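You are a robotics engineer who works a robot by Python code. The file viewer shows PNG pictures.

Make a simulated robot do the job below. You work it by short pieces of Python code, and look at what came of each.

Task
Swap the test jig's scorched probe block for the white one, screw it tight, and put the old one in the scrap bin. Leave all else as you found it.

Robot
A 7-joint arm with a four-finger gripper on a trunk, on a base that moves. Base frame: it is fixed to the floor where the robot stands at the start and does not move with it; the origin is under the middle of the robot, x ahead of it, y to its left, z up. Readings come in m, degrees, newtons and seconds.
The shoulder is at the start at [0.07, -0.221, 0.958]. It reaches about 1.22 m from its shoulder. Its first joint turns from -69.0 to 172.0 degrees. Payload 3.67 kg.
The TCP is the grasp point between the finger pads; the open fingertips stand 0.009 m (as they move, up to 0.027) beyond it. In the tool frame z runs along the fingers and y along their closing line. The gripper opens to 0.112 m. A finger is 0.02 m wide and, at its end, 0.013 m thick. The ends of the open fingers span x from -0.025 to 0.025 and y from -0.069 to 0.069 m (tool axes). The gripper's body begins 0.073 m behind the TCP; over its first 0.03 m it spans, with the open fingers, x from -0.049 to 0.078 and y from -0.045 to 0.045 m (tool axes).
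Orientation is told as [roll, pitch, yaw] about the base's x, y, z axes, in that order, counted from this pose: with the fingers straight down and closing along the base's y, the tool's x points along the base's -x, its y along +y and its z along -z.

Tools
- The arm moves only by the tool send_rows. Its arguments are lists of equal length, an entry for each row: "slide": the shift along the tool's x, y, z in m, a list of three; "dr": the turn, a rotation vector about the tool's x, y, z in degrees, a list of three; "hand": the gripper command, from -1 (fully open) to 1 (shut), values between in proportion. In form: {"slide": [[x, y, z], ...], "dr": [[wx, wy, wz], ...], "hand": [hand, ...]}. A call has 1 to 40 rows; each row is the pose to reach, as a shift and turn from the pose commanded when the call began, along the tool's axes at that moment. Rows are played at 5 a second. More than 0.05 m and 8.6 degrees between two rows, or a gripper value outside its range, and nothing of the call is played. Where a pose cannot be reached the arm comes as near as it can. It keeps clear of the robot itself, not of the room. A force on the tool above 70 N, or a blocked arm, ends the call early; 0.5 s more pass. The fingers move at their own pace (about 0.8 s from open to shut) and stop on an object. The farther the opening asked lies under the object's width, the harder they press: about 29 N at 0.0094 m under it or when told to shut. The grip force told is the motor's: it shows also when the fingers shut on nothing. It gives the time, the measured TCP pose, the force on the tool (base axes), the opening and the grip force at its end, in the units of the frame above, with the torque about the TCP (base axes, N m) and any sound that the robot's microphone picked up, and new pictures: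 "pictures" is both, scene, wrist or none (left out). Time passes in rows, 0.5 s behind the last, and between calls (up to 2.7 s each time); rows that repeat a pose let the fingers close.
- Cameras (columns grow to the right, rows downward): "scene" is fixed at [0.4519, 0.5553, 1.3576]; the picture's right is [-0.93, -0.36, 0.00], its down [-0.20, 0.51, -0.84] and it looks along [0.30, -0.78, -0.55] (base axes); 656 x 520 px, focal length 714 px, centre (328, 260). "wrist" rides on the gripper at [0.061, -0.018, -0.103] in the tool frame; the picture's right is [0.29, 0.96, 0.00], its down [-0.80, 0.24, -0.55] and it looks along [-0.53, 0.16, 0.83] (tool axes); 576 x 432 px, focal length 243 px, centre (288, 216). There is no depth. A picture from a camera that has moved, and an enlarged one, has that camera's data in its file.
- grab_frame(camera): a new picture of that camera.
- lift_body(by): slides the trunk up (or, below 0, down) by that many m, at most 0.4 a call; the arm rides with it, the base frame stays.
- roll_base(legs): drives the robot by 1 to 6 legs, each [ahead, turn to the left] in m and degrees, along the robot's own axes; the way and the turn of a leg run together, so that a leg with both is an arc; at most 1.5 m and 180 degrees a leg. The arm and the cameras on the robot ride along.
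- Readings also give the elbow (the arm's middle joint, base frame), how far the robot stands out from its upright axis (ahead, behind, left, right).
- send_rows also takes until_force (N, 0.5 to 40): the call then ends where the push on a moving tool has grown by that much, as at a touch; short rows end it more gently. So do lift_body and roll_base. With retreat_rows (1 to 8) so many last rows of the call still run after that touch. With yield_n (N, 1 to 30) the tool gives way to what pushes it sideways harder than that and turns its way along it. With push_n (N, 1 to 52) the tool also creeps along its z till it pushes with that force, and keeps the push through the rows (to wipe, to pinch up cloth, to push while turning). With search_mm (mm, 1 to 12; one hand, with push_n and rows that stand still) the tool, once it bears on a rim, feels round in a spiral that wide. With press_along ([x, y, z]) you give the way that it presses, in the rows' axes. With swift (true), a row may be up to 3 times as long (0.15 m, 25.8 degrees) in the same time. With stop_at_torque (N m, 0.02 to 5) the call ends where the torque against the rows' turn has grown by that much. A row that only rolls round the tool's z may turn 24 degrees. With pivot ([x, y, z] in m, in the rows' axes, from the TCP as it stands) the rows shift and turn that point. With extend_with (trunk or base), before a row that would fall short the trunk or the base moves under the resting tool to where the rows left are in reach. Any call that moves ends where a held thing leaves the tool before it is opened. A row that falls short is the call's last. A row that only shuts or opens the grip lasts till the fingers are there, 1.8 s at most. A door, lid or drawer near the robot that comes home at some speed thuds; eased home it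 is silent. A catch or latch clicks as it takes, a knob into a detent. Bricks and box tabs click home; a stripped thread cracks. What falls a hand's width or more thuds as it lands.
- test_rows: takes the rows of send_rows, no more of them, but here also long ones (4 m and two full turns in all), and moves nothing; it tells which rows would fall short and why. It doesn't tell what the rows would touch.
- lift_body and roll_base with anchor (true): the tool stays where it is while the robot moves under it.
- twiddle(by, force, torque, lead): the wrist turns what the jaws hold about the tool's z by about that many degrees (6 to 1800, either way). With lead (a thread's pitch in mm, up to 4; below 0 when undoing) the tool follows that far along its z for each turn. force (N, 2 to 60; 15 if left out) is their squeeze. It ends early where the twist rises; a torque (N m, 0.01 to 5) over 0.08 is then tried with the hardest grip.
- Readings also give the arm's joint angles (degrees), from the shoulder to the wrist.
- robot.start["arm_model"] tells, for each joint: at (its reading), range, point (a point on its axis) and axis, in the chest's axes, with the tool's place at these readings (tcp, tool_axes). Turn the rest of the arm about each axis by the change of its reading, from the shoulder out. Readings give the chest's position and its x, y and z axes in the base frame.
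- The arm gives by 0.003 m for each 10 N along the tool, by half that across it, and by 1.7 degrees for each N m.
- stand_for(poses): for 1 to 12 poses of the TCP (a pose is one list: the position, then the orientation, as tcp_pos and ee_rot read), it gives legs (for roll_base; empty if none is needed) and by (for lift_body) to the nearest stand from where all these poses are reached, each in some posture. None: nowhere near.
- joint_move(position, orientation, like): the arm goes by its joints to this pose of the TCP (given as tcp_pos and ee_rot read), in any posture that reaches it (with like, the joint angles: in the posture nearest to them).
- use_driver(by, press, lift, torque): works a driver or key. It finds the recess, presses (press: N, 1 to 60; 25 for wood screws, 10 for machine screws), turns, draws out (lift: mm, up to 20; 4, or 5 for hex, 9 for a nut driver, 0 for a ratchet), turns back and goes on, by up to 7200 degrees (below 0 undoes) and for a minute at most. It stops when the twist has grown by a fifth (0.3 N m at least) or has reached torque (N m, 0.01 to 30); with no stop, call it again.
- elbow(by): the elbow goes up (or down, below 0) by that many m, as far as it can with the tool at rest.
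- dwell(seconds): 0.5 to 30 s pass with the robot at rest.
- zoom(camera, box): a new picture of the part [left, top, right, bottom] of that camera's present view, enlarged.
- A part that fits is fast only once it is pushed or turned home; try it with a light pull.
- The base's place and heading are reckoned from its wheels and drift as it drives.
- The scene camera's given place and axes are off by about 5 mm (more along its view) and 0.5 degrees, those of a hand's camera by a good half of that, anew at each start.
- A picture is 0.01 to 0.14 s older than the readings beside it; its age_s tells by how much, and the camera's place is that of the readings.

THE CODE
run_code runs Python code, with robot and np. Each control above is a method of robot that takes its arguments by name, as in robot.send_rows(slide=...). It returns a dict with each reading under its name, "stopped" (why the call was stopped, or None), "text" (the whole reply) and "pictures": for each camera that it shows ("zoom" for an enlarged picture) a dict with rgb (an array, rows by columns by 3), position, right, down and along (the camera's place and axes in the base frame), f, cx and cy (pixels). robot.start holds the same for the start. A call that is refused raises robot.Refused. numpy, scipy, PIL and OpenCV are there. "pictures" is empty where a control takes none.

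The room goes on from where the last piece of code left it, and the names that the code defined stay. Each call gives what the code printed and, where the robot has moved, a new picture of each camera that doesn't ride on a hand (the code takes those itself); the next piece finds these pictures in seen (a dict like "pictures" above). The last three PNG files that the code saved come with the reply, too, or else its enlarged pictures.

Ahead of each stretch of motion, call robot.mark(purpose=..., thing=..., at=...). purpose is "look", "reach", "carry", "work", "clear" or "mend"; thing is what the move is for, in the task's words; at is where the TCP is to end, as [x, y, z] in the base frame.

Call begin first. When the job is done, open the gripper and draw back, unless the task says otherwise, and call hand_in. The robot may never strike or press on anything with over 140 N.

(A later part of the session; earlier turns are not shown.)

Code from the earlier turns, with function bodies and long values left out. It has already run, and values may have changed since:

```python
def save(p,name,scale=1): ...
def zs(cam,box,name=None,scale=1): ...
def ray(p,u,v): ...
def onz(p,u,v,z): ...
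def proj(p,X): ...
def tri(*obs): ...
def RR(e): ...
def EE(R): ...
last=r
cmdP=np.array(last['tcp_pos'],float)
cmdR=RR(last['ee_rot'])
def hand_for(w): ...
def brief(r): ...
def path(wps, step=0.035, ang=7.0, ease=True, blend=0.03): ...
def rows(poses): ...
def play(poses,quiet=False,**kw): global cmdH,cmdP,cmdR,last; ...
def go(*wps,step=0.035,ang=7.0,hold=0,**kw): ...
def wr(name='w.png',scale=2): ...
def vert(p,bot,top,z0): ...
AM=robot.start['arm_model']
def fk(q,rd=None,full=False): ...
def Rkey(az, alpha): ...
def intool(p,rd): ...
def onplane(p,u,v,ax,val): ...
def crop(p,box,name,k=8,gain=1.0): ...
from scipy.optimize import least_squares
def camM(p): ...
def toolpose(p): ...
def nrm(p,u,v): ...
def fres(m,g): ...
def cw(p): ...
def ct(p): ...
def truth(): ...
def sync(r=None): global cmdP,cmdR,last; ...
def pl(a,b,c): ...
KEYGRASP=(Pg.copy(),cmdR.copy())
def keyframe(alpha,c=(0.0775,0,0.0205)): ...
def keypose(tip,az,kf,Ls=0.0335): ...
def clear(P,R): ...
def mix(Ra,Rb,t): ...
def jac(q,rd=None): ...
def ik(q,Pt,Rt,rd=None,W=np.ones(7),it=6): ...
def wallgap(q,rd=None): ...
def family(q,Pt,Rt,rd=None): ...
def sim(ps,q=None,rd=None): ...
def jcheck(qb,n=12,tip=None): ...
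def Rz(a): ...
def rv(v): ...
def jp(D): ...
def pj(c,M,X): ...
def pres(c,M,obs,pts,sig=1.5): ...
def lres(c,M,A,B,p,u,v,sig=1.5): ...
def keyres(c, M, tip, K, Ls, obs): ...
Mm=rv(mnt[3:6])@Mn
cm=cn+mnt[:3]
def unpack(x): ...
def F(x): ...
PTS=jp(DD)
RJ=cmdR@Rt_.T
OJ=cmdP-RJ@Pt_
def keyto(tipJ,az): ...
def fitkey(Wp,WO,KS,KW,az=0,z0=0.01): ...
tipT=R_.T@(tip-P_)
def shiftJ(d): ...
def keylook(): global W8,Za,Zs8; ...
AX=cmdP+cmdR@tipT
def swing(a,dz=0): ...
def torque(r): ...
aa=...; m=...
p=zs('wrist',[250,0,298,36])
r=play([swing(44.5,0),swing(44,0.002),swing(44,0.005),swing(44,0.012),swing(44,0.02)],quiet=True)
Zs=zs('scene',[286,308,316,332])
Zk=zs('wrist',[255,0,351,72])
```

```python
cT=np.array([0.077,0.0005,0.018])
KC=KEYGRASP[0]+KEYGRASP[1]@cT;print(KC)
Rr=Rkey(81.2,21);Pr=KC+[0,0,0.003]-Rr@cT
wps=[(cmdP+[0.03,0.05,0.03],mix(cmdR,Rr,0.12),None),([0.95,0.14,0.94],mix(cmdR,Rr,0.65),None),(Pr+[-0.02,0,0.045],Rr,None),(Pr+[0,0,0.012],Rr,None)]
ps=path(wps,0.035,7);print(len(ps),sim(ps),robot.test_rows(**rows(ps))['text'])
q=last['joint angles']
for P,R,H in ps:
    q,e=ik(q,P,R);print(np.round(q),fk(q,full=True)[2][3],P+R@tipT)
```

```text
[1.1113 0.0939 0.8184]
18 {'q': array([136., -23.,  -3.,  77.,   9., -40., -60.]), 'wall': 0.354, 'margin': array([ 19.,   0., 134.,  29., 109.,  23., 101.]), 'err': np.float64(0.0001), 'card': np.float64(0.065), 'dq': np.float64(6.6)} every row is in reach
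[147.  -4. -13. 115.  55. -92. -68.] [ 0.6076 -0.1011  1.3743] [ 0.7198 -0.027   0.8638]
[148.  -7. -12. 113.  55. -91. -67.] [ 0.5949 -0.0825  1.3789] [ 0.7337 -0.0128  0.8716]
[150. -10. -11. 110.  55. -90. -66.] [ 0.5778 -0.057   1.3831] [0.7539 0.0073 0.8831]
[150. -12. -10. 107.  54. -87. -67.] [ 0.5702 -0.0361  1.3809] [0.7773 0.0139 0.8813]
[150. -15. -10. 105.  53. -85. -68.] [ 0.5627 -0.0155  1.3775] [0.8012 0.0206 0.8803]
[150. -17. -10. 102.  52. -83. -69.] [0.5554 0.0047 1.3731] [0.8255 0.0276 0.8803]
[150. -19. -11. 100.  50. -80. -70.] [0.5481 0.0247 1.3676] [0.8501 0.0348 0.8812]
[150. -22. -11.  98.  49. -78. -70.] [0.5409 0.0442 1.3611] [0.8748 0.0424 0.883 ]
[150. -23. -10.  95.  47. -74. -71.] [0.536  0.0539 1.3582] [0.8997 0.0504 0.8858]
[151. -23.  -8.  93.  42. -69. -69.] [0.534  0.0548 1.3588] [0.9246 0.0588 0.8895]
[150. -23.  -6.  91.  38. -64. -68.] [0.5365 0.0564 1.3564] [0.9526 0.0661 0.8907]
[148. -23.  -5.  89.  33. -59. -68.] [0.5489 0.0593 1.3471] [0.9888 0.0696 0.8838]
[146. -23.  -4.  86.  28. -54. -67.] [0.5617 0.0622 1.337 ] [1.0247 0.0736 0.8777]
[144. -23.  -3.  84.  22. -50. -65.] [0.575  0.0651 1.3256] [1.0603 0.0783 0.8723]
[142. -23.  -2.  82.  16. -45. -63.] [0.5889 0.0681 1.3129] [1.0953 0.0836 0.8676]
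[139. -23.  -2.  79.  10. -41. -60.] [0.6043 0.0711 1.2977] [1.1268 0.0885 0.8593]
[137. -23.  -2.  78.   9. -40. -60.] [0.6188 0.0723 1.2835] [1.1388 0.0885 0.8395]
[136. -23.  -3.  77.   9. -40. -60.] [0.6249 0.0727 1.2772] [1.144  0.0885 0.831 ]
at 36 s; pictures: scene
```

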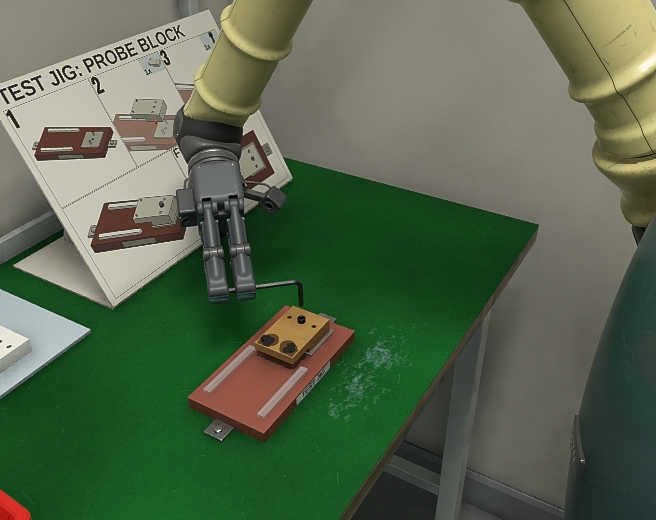

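```python
robot.mark(purpose='carry',thing='hex key',at=list(Pr))
play(ps);print(last['elbow'])
W9=wr();P,R=toolpose(W9);print(P,cmdP)
Z9=zs('wrist',[200,0,480,230]);crop(Z9,(0,0,576,432),'z1.png',2,1.5)
```

```text
{'time_s': 40.5, 'tcp_pos': [1.1148, 0.172, 0.851], 'ee_rot': [-21.5, 0.1, 81.2], 'ft_force': [0.0, 0.1, 0.3], 'wrist_torque': [0.01, -0.05, 0.02], 'opening': 0.0053, 'grip_force': 27.1, 'joint angles': [135.8, -14.9, 7.9, 77.7, -11.9, -39.4, -45.9], 'stopped': None}
  > joints allow a turn about the tool's z of: [10.0, -150.0]
  > stops so far: 1
[0.6472, 0.0154, 1.2935]
[1.1161 0.171  0.8521] [1.1171 0.1709 0.8504]
at 41 s; pictures: scene, w.png, z1.png
```

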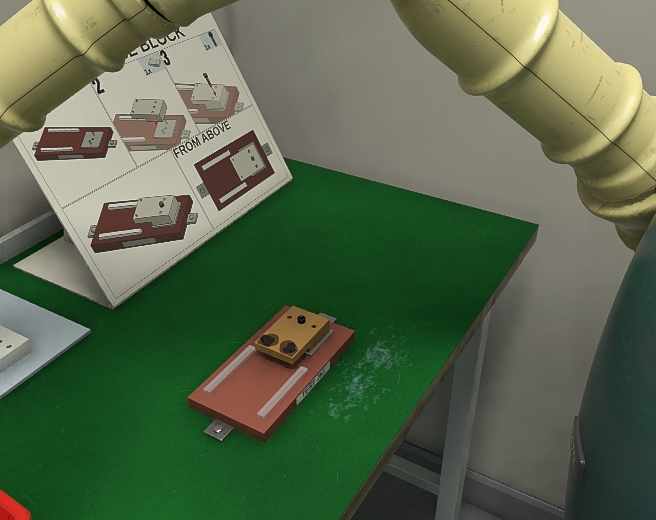

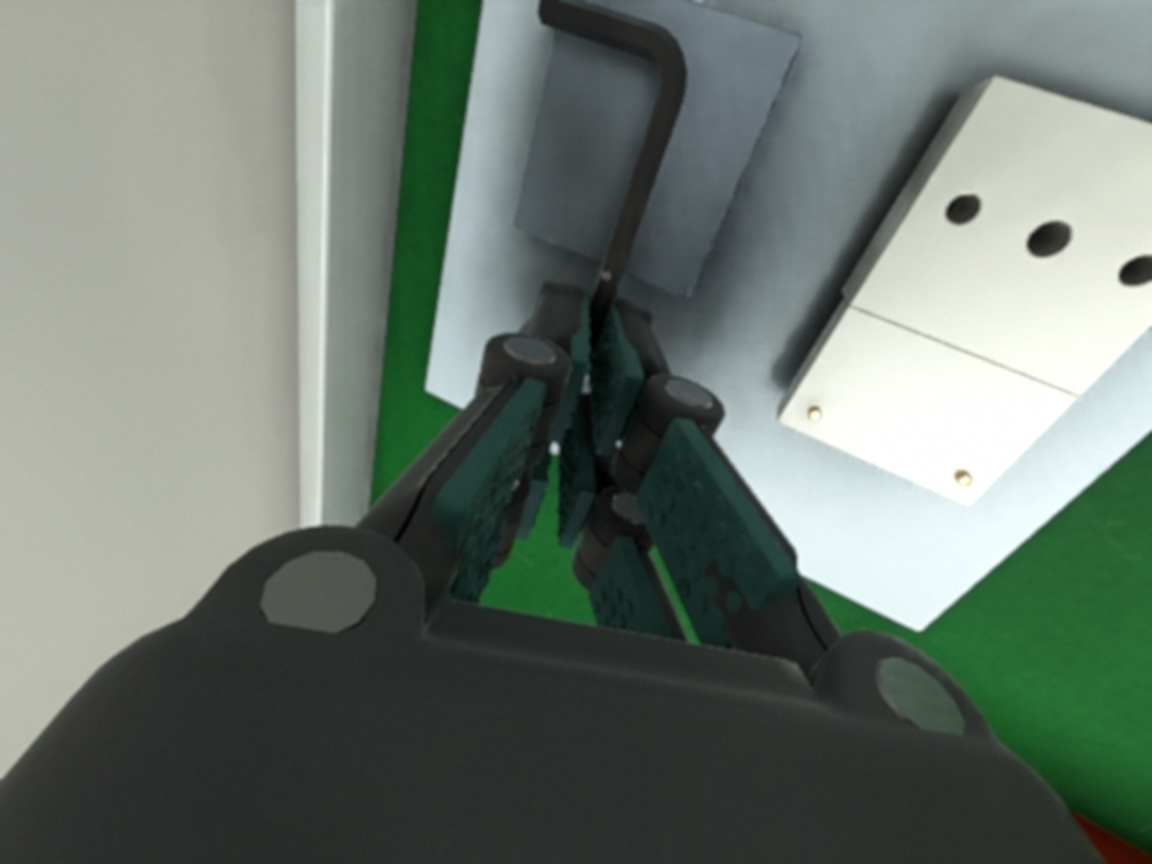

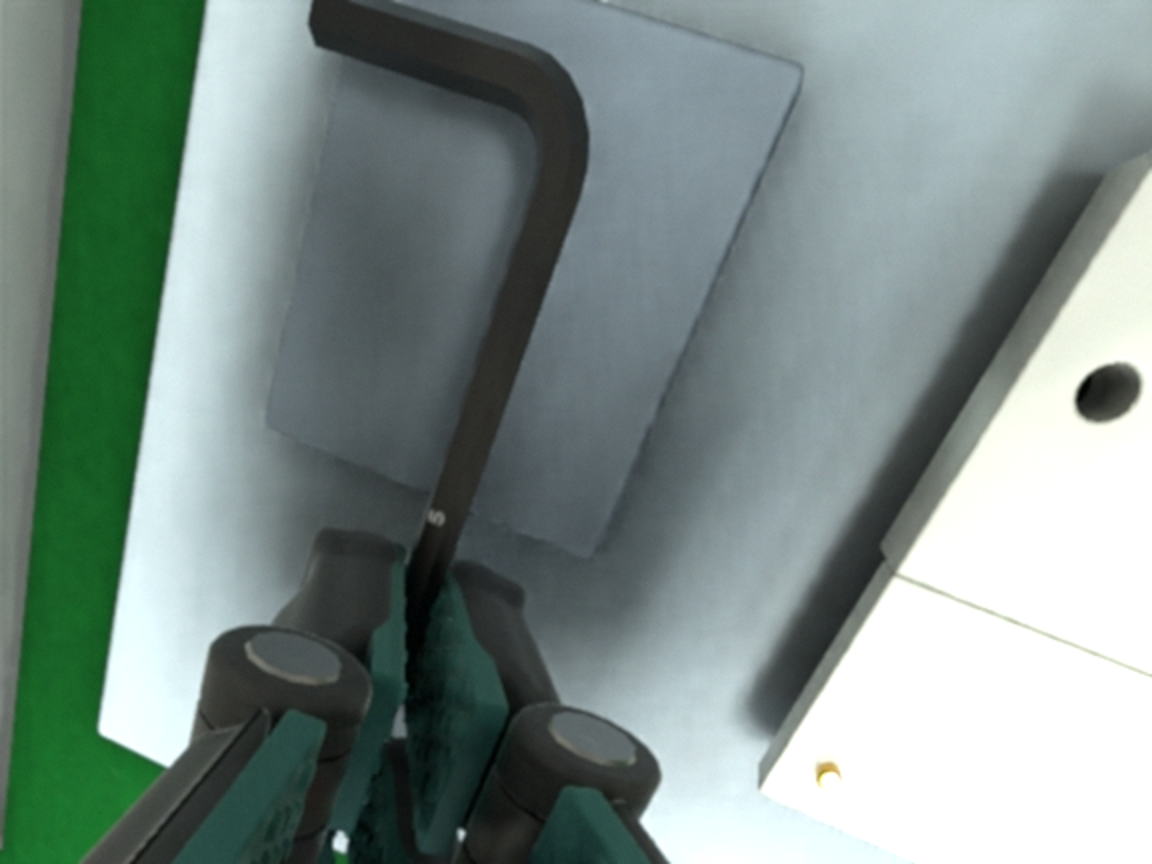

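```python
print([R.T@(onz(cw(Z9),u/2,v/2,0.8145)-P) for u,v in [(265,425),(590,557),(803,66)]])
r=go((cmdP+[0,0,-0.017],None,None),step=0.003,until_force=2.5)
print(cmdP)
if r['stopped'] and cmdP[2]<0.841:
    robot.mark(purpose='clear',thing='hex key',at=list(cmdP-cmdR[:,2]*0.03))
    play([(cmdP+[0,0,0.0013],cmdR,hand_for(0.013))]*2,quiet=True)
    go((cmdP-cmdR[:,2]*0.012+[0,0,0.002],None,None),(cmdP+[-0.02,0,0.05],None,hand_for(0.022)),step=0.015)
W10=wr()
```

```text
[array([ 0.0292, -0.0264,  0.0511]), array([0.0295, 0.0247, 0.0307]), array([0.0883, 0.0248, 0.0308])]
{'time_s': 42.3, 'tcp_pos': [1.1161, 0.1708, 0.8366], 'ee_rot': [-21.6, 0.3, 81.3], 'ft_force': [-0.3, 0.1, -0.5], 'wrist_torque': [-0.07, 0.0, 0.03], 'opening': 0.0053, 'grip_force': 27.1, 'joint angles': [134.9, -15.2, 7.5, 78.0, -12.2, -38.2, -45.7], 'stopped': None}
  > joints allow a turn about the tool's z of: [10.0, -150.0]
  > stops so far: 1
[1.1171 0.1709 0.8334]
at 42 s; pictures: scene, w.png
```

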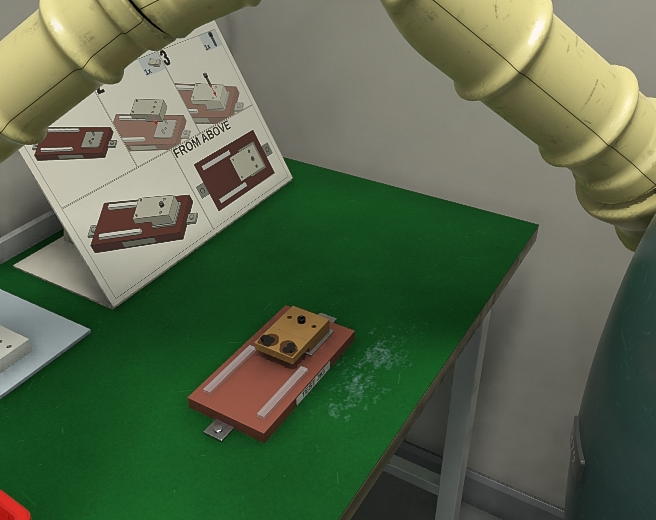

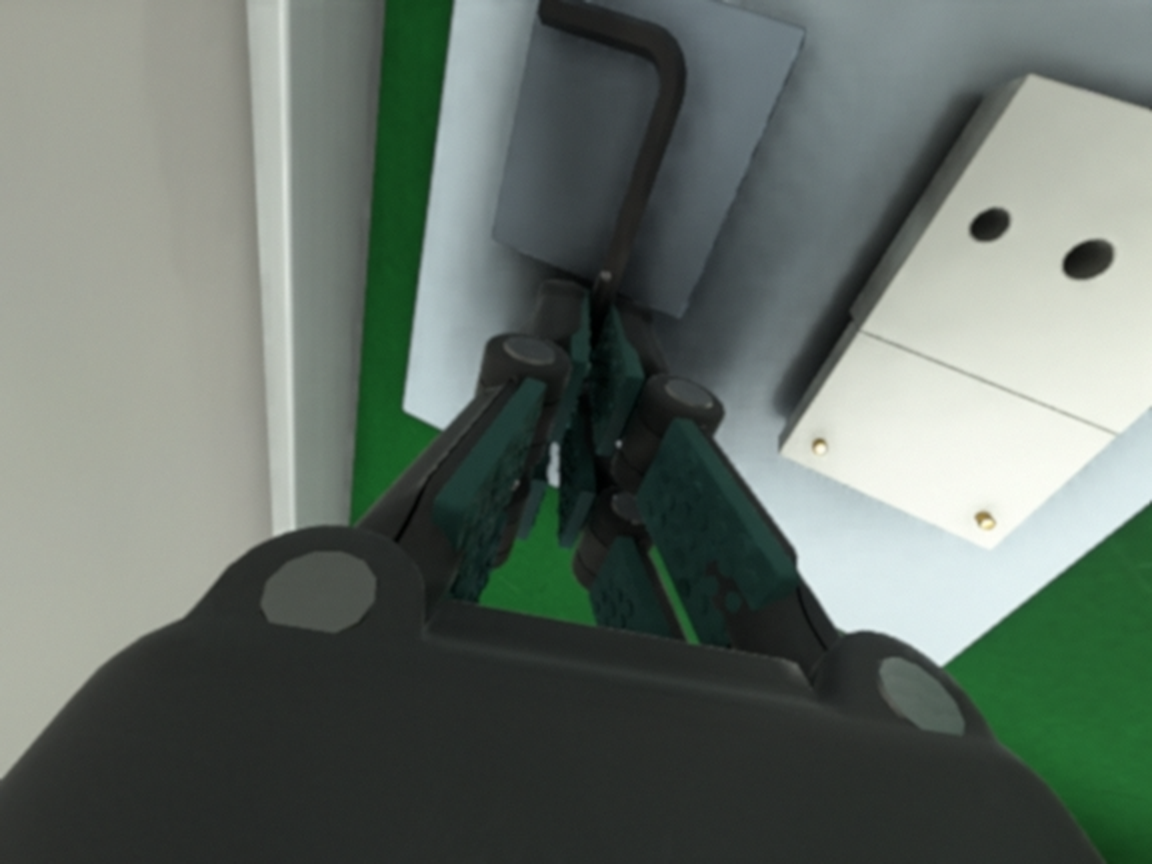

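```python
r=go((cmdP+[0,0,-0.006],None,None),step=0.002,until_force=2.5)
print(cmdP)
if r['stopped']:
    robot.mark(purpose='clear',thing='hex key',at=list(cmdP+[-0.02,0,0.05]))
    play([(cmdP+[0,0,0.0013],cmdR,hand_for(0.013))]*2,quiet=True)
    go((cmdP-cmdR[:,2]*0.012+[0,0,0.002],None,None),(cmdP+[-0.02,0,0.05],None,hand_for(0.022)),step=0.015)
W10=wr()
```

```text
{'time_s': 43.7, 'tcp_pos': [1.1173, 0.1688, 0.8338], 'ee_rot': [-21.6, 0.3, 81.2], 'ft_force': [0.4, 0.8, 0.2], 'wrist_torque': [-0.05, -0.04, -0.02], 'opening': 0.0053, 'grip_force': 27.4, 'joint angles': [134.7, -15.2, 7.4, 77.9, -12.2, -38.2, -45.5], 'stopped': "stopped in row 5: the force on the tool changed by as much as was asked; the commanded pose now lies on the row's line, as far along as the tool got"}
  > joints allow a turn about the tool's z of: [10.0, -150.0]
  > stops so far: 1
  > stopped in row 5: the force on the tool changed by as much as was asked; the commanded pose now lies on the row's line, as far along as the tool got
[1.1192 0.1709 0.834 ]
{'time_s': 46.2, 'tcp_pos': [1.0976, 0.1706, 0.8855], 'ee_rot': [-21.8, 0.0, 81.1], 'ft_force': [0.5, -0.1, 0.8], 'wrist_torque': [0.01, -0.03, -0.01], 'opening': 0.0215, 'grip_force': 0.1, 'joint angles': [139.6, -14.7, 9.0, 80.2, -11.8, -40.6, -45.9], 'stopped': None}
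  > joints allow a turn about the tool's z of: [0.0, -150.0]
  > stops so far: 1
at 46 s; pictures: scene, w.png
```

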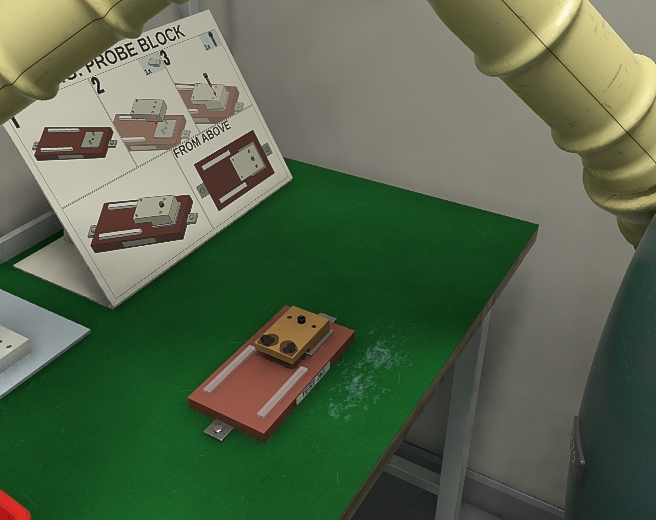

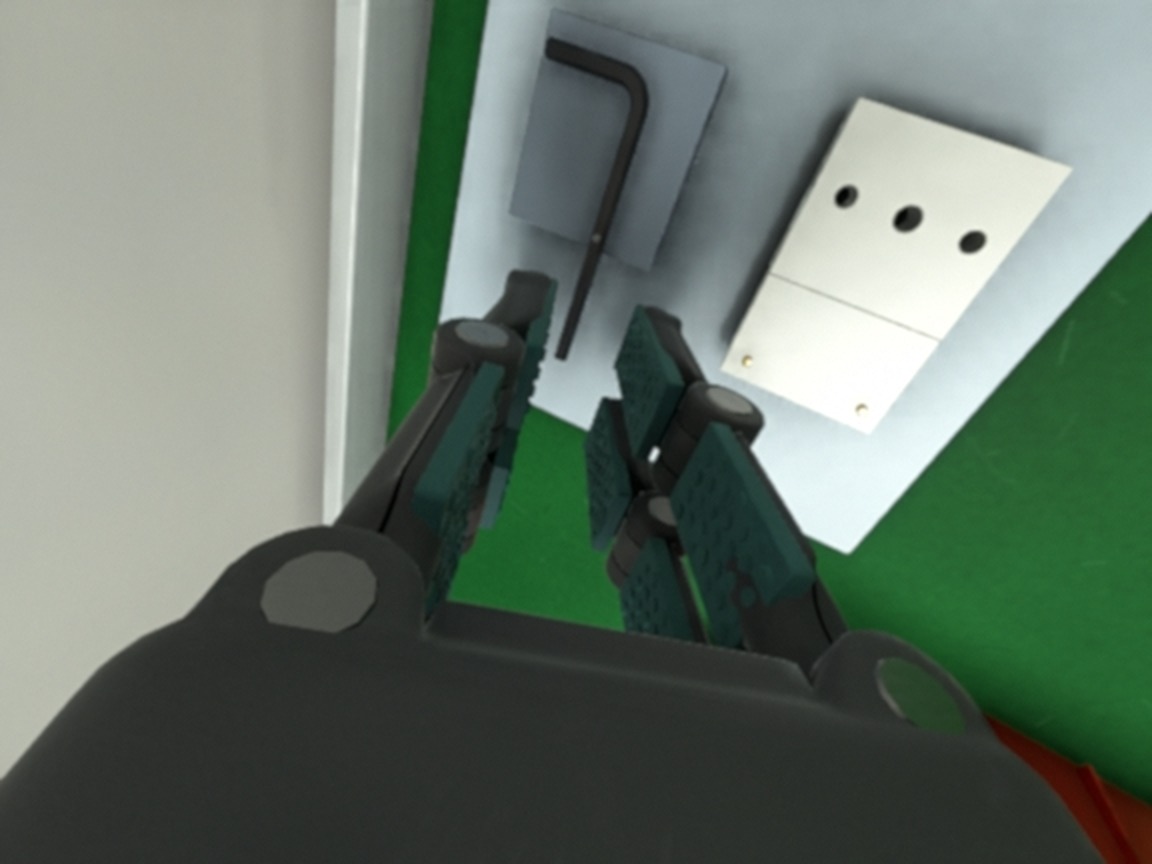

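```python
PV=np.array([0.014,0,0.0])
SAX=AX[:2].copy();print(SAX,OJ)
def scr(yaw,z,H=None,ax=None):
    ax=SAX if ax is None else ax
    R=RR([0,0,yaw]);return (np.array([ax[0],ax[1],z])-R@PV,R,H)
zS=0.8366+0.0265+0.0012
P1,R1,_=scr(-9,zS+0.02)
ps=path([(cmdP+[-0.06,-0.02,0.035],mix(cmdR,R1,0.12),None),(P1+[0.03,0.015,0.03],mix(cmdR,R1,0.95),None),(P1,R1,hand_for(0.02))],0.04,7.5)
s1=sim(ps);print(len(ps),s1,robot.test_rows(**rows(ps))['text'])
q=s1['q']
for yaws in [np.arange(-9,180,15),np.arange(180,-121,-15),np.arange(-120,181,15),np.arange(180,-121,-15)]:
    s_=sim([scr(y,zS) for y in yaws],q);q=s_['q'];print(s_)
```

```text
[ 0.714  -0.0331] [ 0.7153 -0.0331  0.8366]
16 {'q': array([170.,  -1.,  10., 132.,  -1., -38.,  30.]), 'wall': 0.277, 'margin': array([  0.,   5., 137.,  12., 144.,  70., 127.]), 'err': np.float64(0.0002), 'card': np.float64(0.123), 'dq': np.float64(26.1)} every row is in reach
{'q': array([152.,  36.,  39., 136., -56., -58., -93.]), 'wall': 0.025, 'margin': array([  2.,  22., 108.,   8., 108.,  57.,  79.]), 'err': np.float64(0.0002), 'card': np.float64(0.223), 'dq': np.float64(13.0)}
{'q': array([170.,  -2.,   9., 136.,   0., -34., 139.]), 'wall': 0.016, 'margin': array([  0.,  12., 106.,   8., 107.,  56.,  33.]), 'err': np.float64(0.0002), 'card': np.float64(0.223), 'dq': np.float64(20.2)}
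{'q': array([136.,  47.,  57., 136., -65., -72., -93.]), 'wall': -0.026, 'margin': array([ 0., 21., 90.,  8., 99., 43., 33.]), 'err': np.float64(0.0001), 'card': np.float64(0.223), 'dq': np.float64(14.5)}
{'q': array([170.,   1.,  11., 136.,  -5., -34., 145.]), 'wall': -0.026, 'margin': array([ 0., 24., 90.,  8., 99., 43., 27.]), 'err': np.float64(0.0001), 'card': np.float64(0.223), 'dq': np.float64(14.5)}
at 46 s; pictures: scene
```

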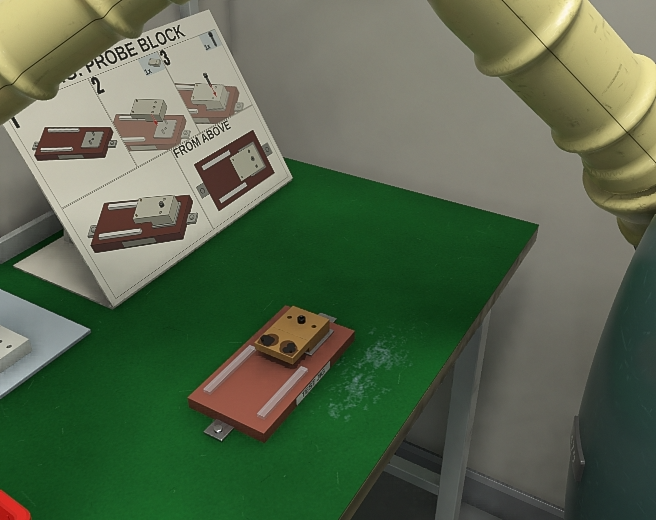

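```python
LIM0=np.array(AM['range']);LIM=LIM0+np.array([7,-7])
def stand(dz=0,dx=0,dy=0,dh=0):
    return {'chest axes':(Rz(dh)@np.array(last['chest axes']).T).T.tolist(),'chest position':(np.array(last['chest position'])+[dx,dy,dz]).tolist()}
for kw in [dict(dz=0.15),dict(dz=0.3),dict(dz=0.4),dict(dz=0.15,dx=0.04,dy=0.22)]:
    rd=stand(**kw);print(kw)
    q,e=ik([150,-15,5,130,10,-30,20],P1,R1,rd,it=40)
    for yaws in [np.arange(-9,180,15),np.arange(180,-121,-15),np.arange(-120,181,15),np.arange(180,-121,-15)]:
        s_=sim([scr(y,zS) for y in yaws],q,rd);q=s_['q'];print(s_['q'],s_['wall'],s_['margin'],s_['err'])
```

```text
{'dz': 0.15}
[142.  22.  26. 137. -70. -34. -85.] 0.163 [ 12.   8. 114.   0.  87.  74.  80.] 0.0104
[152. -11.   5. 137.  27. -15. 114.] 0.138 [ 11.   5. 112.   0.  84.  70.  51.] 0.0113
[134.  34.  37. 137. -79. -49. -88.] 0.075 [ 11.   6. 103.   0.  78.  59.  47.] 0.0113
[150.   1.  11. 137. -26. -15. 165.] 0.072 [ 13.  17. 103.   0.  77.  58.   0.] 0.0113
{'dz': 0.3}
[132. -16.   4. 134. -63.   9. -83.] 0.424 [ 31.   0. 133.   3.  93.  99.  82.] 0.0002
[128.   9.  15. 134.  75.  18.  58.] 0.295 [ 31.   0. 125.   3.  82.  90.  72.] 0.0002
[132. -15.   4. 134. -60.   8. -96.] 0.295 [ 31.   1. 125.   3.  82.  90.  69.] 0.0002
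[127.  11.  16. 134.  76.  19.  57.] 0.283 [ 31.   1. 124.   3.  81.  89.  69.] 0.0002
{'dz': 0.4}
[ 118.  -16.    2.  128.  -28.   12. -118.] 0.442 [ 45.   0. 135.   9. 125.  96.  47.] 0.0
[103.  33.  35. 128.  65.  46.  49.] 0.116 [ 45.   0. 105.   9.  91.  62.  38.] 0.0001
[ 118.  -15.    2.  128.  -23.   12. -133.] 0.116 [ 45.   1. 105.   9.  91.  62.  32.] 0.0001
[102.  35.  36. 128.  65.  48.  49.] 0.105 [ 45.   1. 104.   9.  90.  60.  32.] 0.0001
{'dz': 0.15, 'dx': 0.04, 'dy': 0.22}
[ 149.   75.   21.  137.  -88.  -74. -107.] 0.008 [ 11.  65. 117.   0.  69.  34.  58.] 0.0738
[158.  31. -11. 137. -61. -27. 165.] -0.007 [  0.  47. 117.   0.  68.  32.   0.] 0.0737
[ 150.   75.   20.  137.  -88.  -74. -117.] 0.0 [  1.  47. 117.   0.  69.  34.   0.] 0.0737
[158.  31. -11. 137. -61. -27. 165.] -0.007 [  0.  47. 117.   0.  68.  32.   0.] 0.0737
at 46 s; pictures: none, as the robot has not moved
```

```python
for dz in (0.25,0.28):
    rd=stand(dz=dz);print(dz)
    sv=cmdP.copy();cmdP=cmdP+[0,0,dz]
    P1,R1,_=scr(-9,zS+0.02)
    ps=path([(P1+[0.02,0.01,0.04],mix(cmdR,R1,0.95),None),(P1,R1,hand_for(0.02))],0.04,7.5);cmdP=sv
    s_=sim(ps,None,rd);q=s_['q'];print(s_)
    for yaws in [np.arange(-9,280,15),np.arange(280,-201,-15),np.arange(-200,281,15),np.arange(280,-201,-15),np.arange(-200,281,15),np.arange(280,-201,-15)]:
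        s_=sim([scr(y,zS) for y in yaws],q,rd);q=s_['q'];print(s_['q'],s_['wall'],s_['margin'],s_['err'])
    for nm,(P,R),q0 in [('key',KEYGRASP,[110,0,20,70,-20,-40,-40]),('keyscrew',swing(0)[:2],[120,0,-20,130,100,-70,-80]),('keyscrew45',swing(45)[:2],[120,0,-20,130,100,-70,-80]),('keyscrew-25',swing(-25)[:2],[120,0,-20,130,100,-70,-80])]:
        q,e=ik(q0,P,R,rd,it=50);print(nm,np.round(q),round(e,4),wallgap(q,rd))
```

```text
0.25
{'q': array([140.,  -8.,   7., 134.,  17.,  -6.,  12.]), 'wall': 0.41, 'margin': array([ 15.,   0., 131.,   3., 140.,  68., 121.]), 'err': np.float64(0.0), 'card': np.float64(0.165), 'dq': np.float64(7.3)}
[ 138.    1.    8.  135.  -88.   -7. -165.] 0.288 [ 25.   8. 126.   1.  69.  92.   0.] 0.1428
[138. -10.   8. 136.  58.  -2. 165.] 0.317 [ 24.   0. 128.   1.  46.  96.   0.] 0.0429
[ 138.    4.   10.  135.  -89.  -10. -165.] 0.259 [ 25.   6. 122.   1.  67.  88.   0.] 0.22
[138. -10.   8. 136.  58.  -2. 165.] 0.317 [ 23.   0. 128.   1.  46.  96.   0.] 0.1396
[ 138.    4.   10.  135.  -89.  -10. -165.] 0.259 [ 25.   6. 122.   1.  67.  88.   0.] 0.22
[138. -10.   8. 136.  58.  -2. 165.] 0.317 [ 23.   0. 128.   1.  46.  96.   0.] 0.1396
key [114. -11.  11.  71. -27. -32. -35.] 0.0 0.4817963928418526
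keyscrew [121.   5. -17. 127.  98. -79. -94.] 0.0 0.32665157792847443
keyscrew45 [118.  -6. -14. 109.  64. -84. -87.] 0.0 0.4187700750940542
keyscrew-25 [ 124.   37.   -3.  137.  118.  -55. -117.] 0.0095 0.0425332007980726
0.28
{'q': array([136.,  -7.,   7., 133.,  16.,  -3.,  13.]), 'wall': 0.415, 'margin': array([ 17.,   0., 131.,   4., 141.,  68., 121.]), 'err': np.float64(0.0), 'card': np.float64(0.172), 'dq': np.float64(7.7)}
[ 134.  -16.    1.  134.  -88.   10. -165.] 0.419 [ 29.   0. 132.   2.  69.  98.   0.] 0.0057
[  85.   35.  140.    9. -136. -108.  165.] -0.068 [30. 16.  0.  0. 19.  0.  0.] 0.8178
[ 133.    0.    9.  134.  -98.   -7. -165.] -0.057 [30. 16.  0.  0. 20.  0.  0.] 0.8178
[  85.   35.  140.    9. -136. -108.  165.] -0.068 [30. 16.  0.  0. 19.  0.  0.] 0.8178
[ 133.    0.    9.  134.  -98.   -7. -165.] -0.057 [30. 16.  0.  0. 20.  0.  0.] 0.8178
[  85.   35.  140.    9. -136. -108.  165.] -0.068 [30. 16.  0.  0. 19.  0.  0.] 0.8178
key [111. -12.  10.  70. -28. -31. -34.] 0.0 0.48785784094693896
keyscrew [117.   5. -17. 125.  99. -79. -96.] 0.0 0.3262805523098512
keyscrew45 [115.  -5. -14. 107.  64. -83. -88.] 0.0 0.4210310579325517
keyscrew-25 [ 116.   10.  -14.  136.  122.  -83. -103.] 0.0 0.2841689402373839
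at 46 s; pictures: none, as the robot has not moved
```

```python
P1,R1,_=scr(-9,zS+0.02)
robot.mark(purpose='reach',thing='screw of the scorched probe block',at=list(P1))
r=robot.lift_body(by=0.26,anchor=True);brief(r);sync(r);print(r['elbow'],r['chest position'])
ps=path([(cmdP+[-0.06,-0.02,0.03],mix(cmdR,R1,0.12),None),(P1+[0.03,0.015,0.025],mix(cmdR,R1,0.95),None),(P1,R1,hand_for(0.018))],0.04,7.5)
s_=sim(ps);t=robot.test_rows(**rows(ps))['text'];print(s_,t)
if s_['wall']>0.15 and s_['card']>0.05 and t.startswith('every'):
    play(ps);print(last['elbow'])
    W11=wr()
    Za=zs('wrist',[170,30,450,240],'z1.png',2)
    zs('scene',[230,260,360,363],'z2.png',2)
```

```text
{'time_s': 49.0, 'tcp_pos': [1.0969, 0.1695, 0.8852], 'ee_rot': [-21.7, 0.1, 81.1], 'ft_force': [0.3, 0.6, -0.3], 'wrist_torque': [0.0, -0.03, -0.01], 'opening': 0.0215, 'grip_force': 0.1, 'joint angles': [129.8, -17.9, 5.5, 82.3, -12.8, -28.9, -42.1], 'stopped': None}
  > out of reach, approached as far as the arm can: row 1
  > stops so far: 1
[0.6717, 0.0447, 1.3953] [0.1981, 0.0173, 1.1094]
{'q': array([153.,  -8.,   7., 135.,  15., -18.,  15.]), 'wall': 0.382, 'margin': array([  8.,   0., 130.,   2., 139.,  78., 129.]), 'err': np.float64(0.0001), 'card': np.float64(0.121), 'dq': np.float64(5.9)} every row is in reach
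{'time_s': 52.5, 'tcp_pos': [0.7273, -0.036, 0.8856], 'ee_rot': [-0.1, 0.1, -9.0], 'ft_force': [-0.9, -0.3, -0.2], 'wrist_torque': [0.04, 0.04, 0.03], 'opening': 0.0182, 'grip_force': 0.1, 'joint angles': [153.3, -7.3, 7.2, 135.5, 10.3, -17.4, 19.2], 'stopped': None}
  > joints allow a turn about the tool's z of: [50.0, -270.0]
  > stops so far: 1
[0.5546, -0.0706, 1.5548]
at 52 s; pictures: scene, w.png, z1.png, z2.png
```

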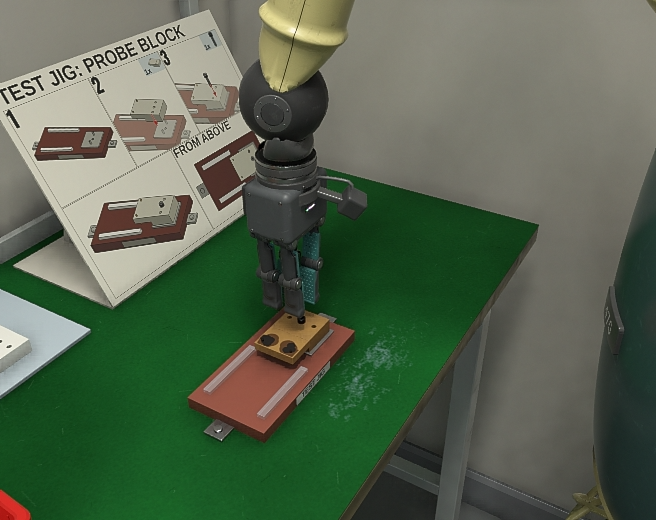

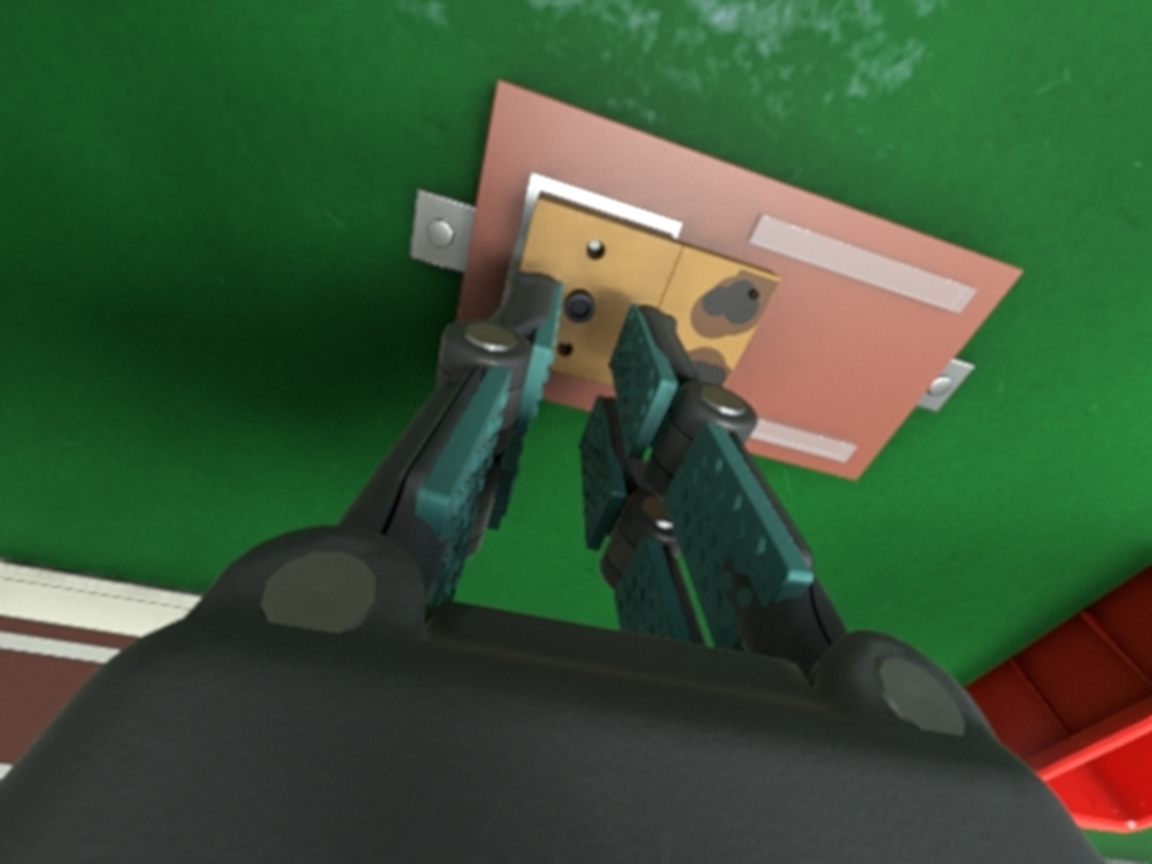

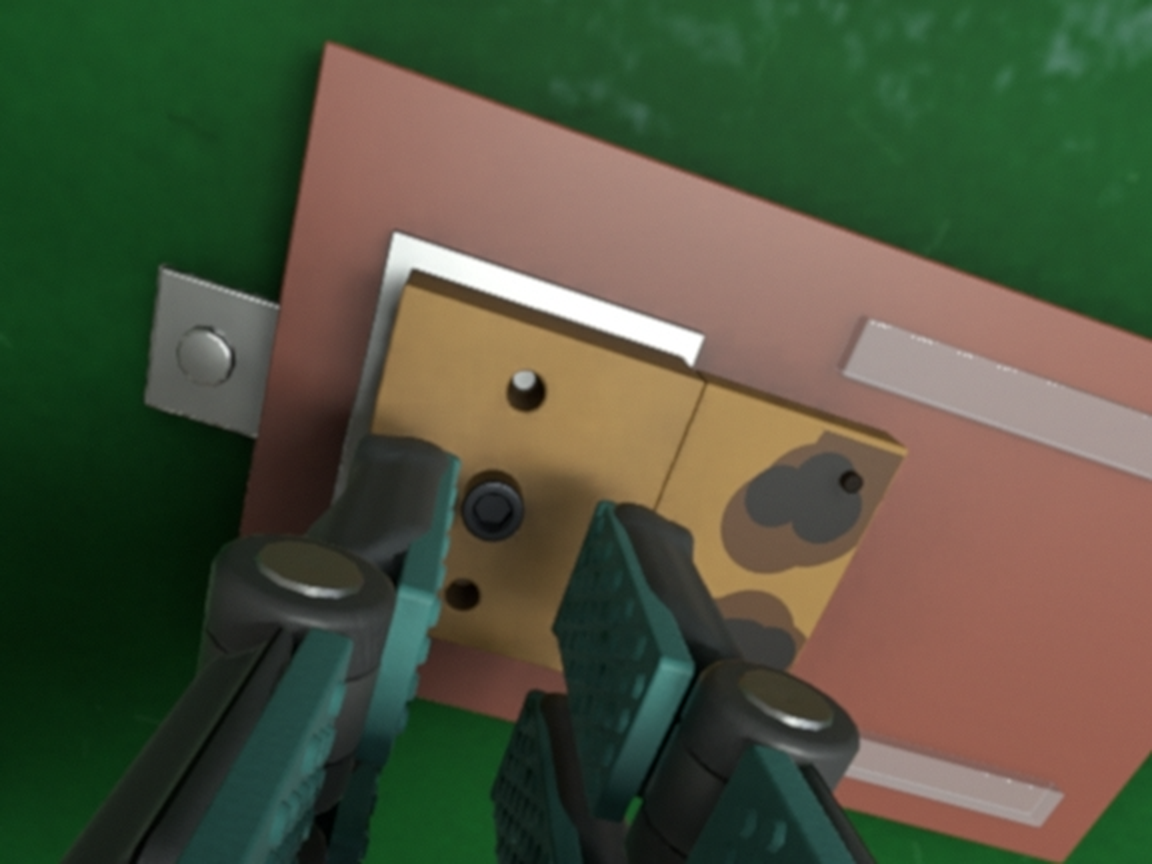

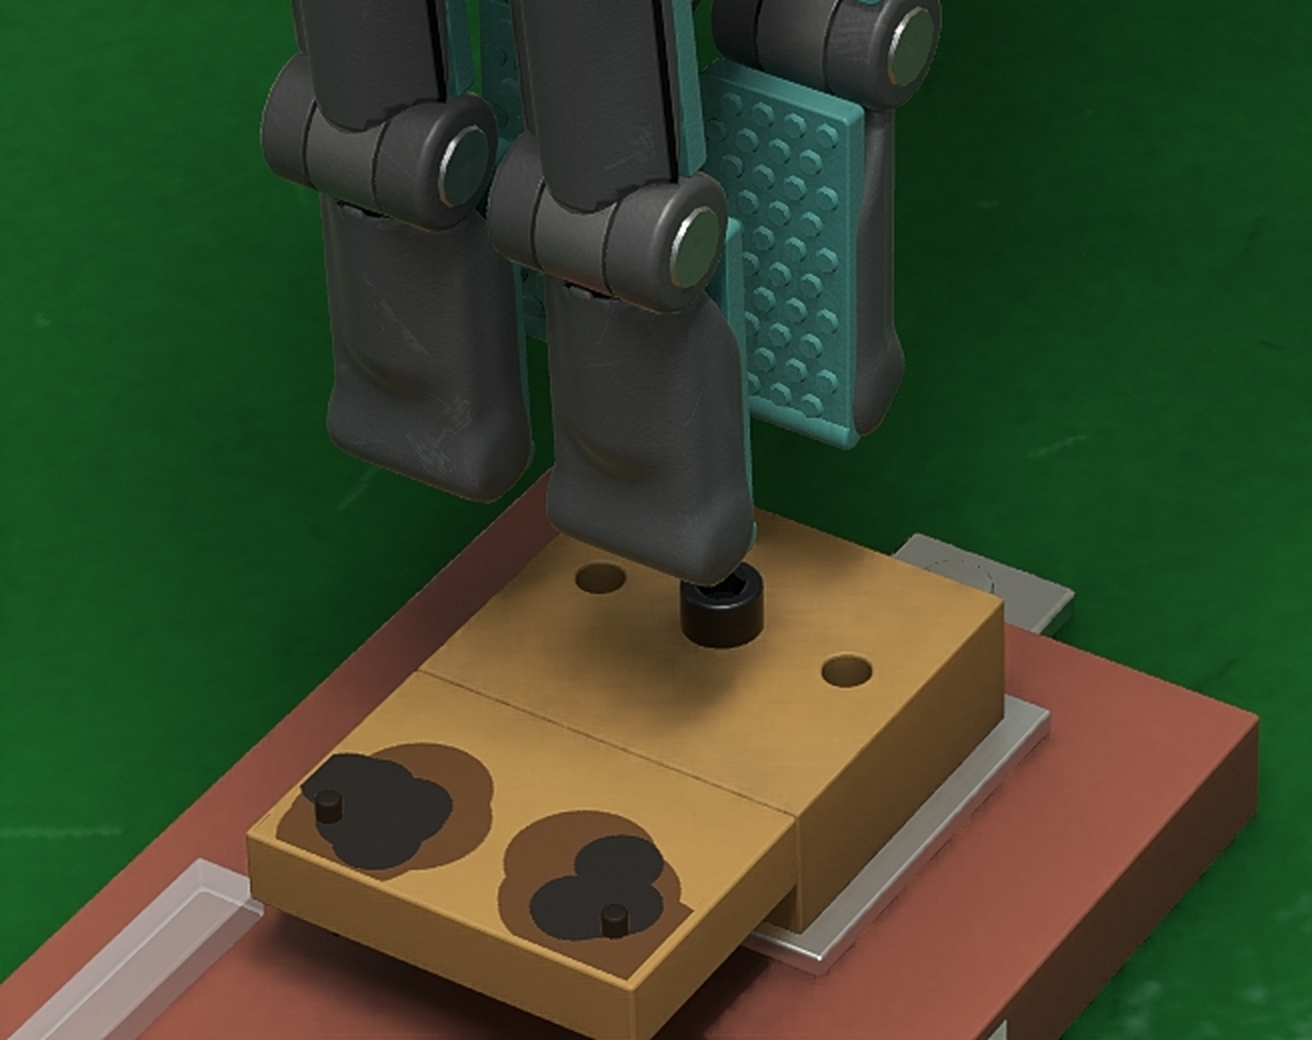

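```python
def pnp(Wp,WO,pts=None,verbose=True,RJ_=None,OJ_=None):
    RJ_=RJ if RJ_ is None else RJ_;OJ_=OJ if OJ_ is None else OJ_
    w=cw(Wp);pts=pts or PTS
    up=lambda x:(RJ_.T@(w['position']-OJ_)+x[:3],rv(x[3:6])@RJ_.T@camM(w))
    s=least_squares(lambda x:np.r_[pres(*up(x),WO,pts),x[3:5]/0.005,x[5]/0.05],np.zeros(6),x_scale=0.001,loss='soft_l1')
    c,M=up(s.x);R_=M@Mm.T;P_=c-R_@cm
    if verbose: print('cost',round(s.cost,1),'shift',s.x[:3],np.degrees(s.x[3:]),'tool in J',P_,EE(R_))
    return P_,R_
P_,R_=pnp(W11,[(Za,'Jnb',327,40),(Za,'Hn',526,390),(Za,'Hf',462,595),(Za,'S',492,511),(Za,'Bnf',907,453),(Za,'Pn',851,483),(Za,'Bns',704,382),(W11,'Jnf',1023,270),(W11,'Jff',858,480)])
print('pinch',P_+R_@[0.014,0,0.0265])
r=robot.lift_body(by=0.11,anchor=True);brief(r);sync(r);print(r['elbow'],r['chest position'])
W11=wr()
Za=zs('wrist',[170,30,450,240],'z1.png',2)
Zf=zs('scene',[255,285,330,345],'z2.png',2)
```

```text
cost 4.2 shift [0.001  0.002  0.0032] [-0.0863  0.049   0.2827] tool in J [0.0121 0.0015 0.0532] [-0.2397 -0.0279  0.162 ]
pinch [-0.0019  0.0013  0.0266]
{'time_s': 54.6, 'tcp_pos': [0.7276, -0.036, 0.8853], 'ee_rot': [-0.2, 0.2, -9.0], 'ft_force': [-0.9, -0.2, 0.7], 'wrist_torque': [-0.02, 0.01, -0.01], 'opening': 0.0182, 'grip_force': 0.0, 'joint angles': [138.4, -7.1, 7.0, 133.5, 6.1, -4.5, 23.2], 'stopped': None}
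  > stops so far: 1
[0.6581, -0.0529, 1.58] [0.1976, 0.0168, 1.2208]
at 55 s; pictures: scene, w.png, z1.png, z2.png
```

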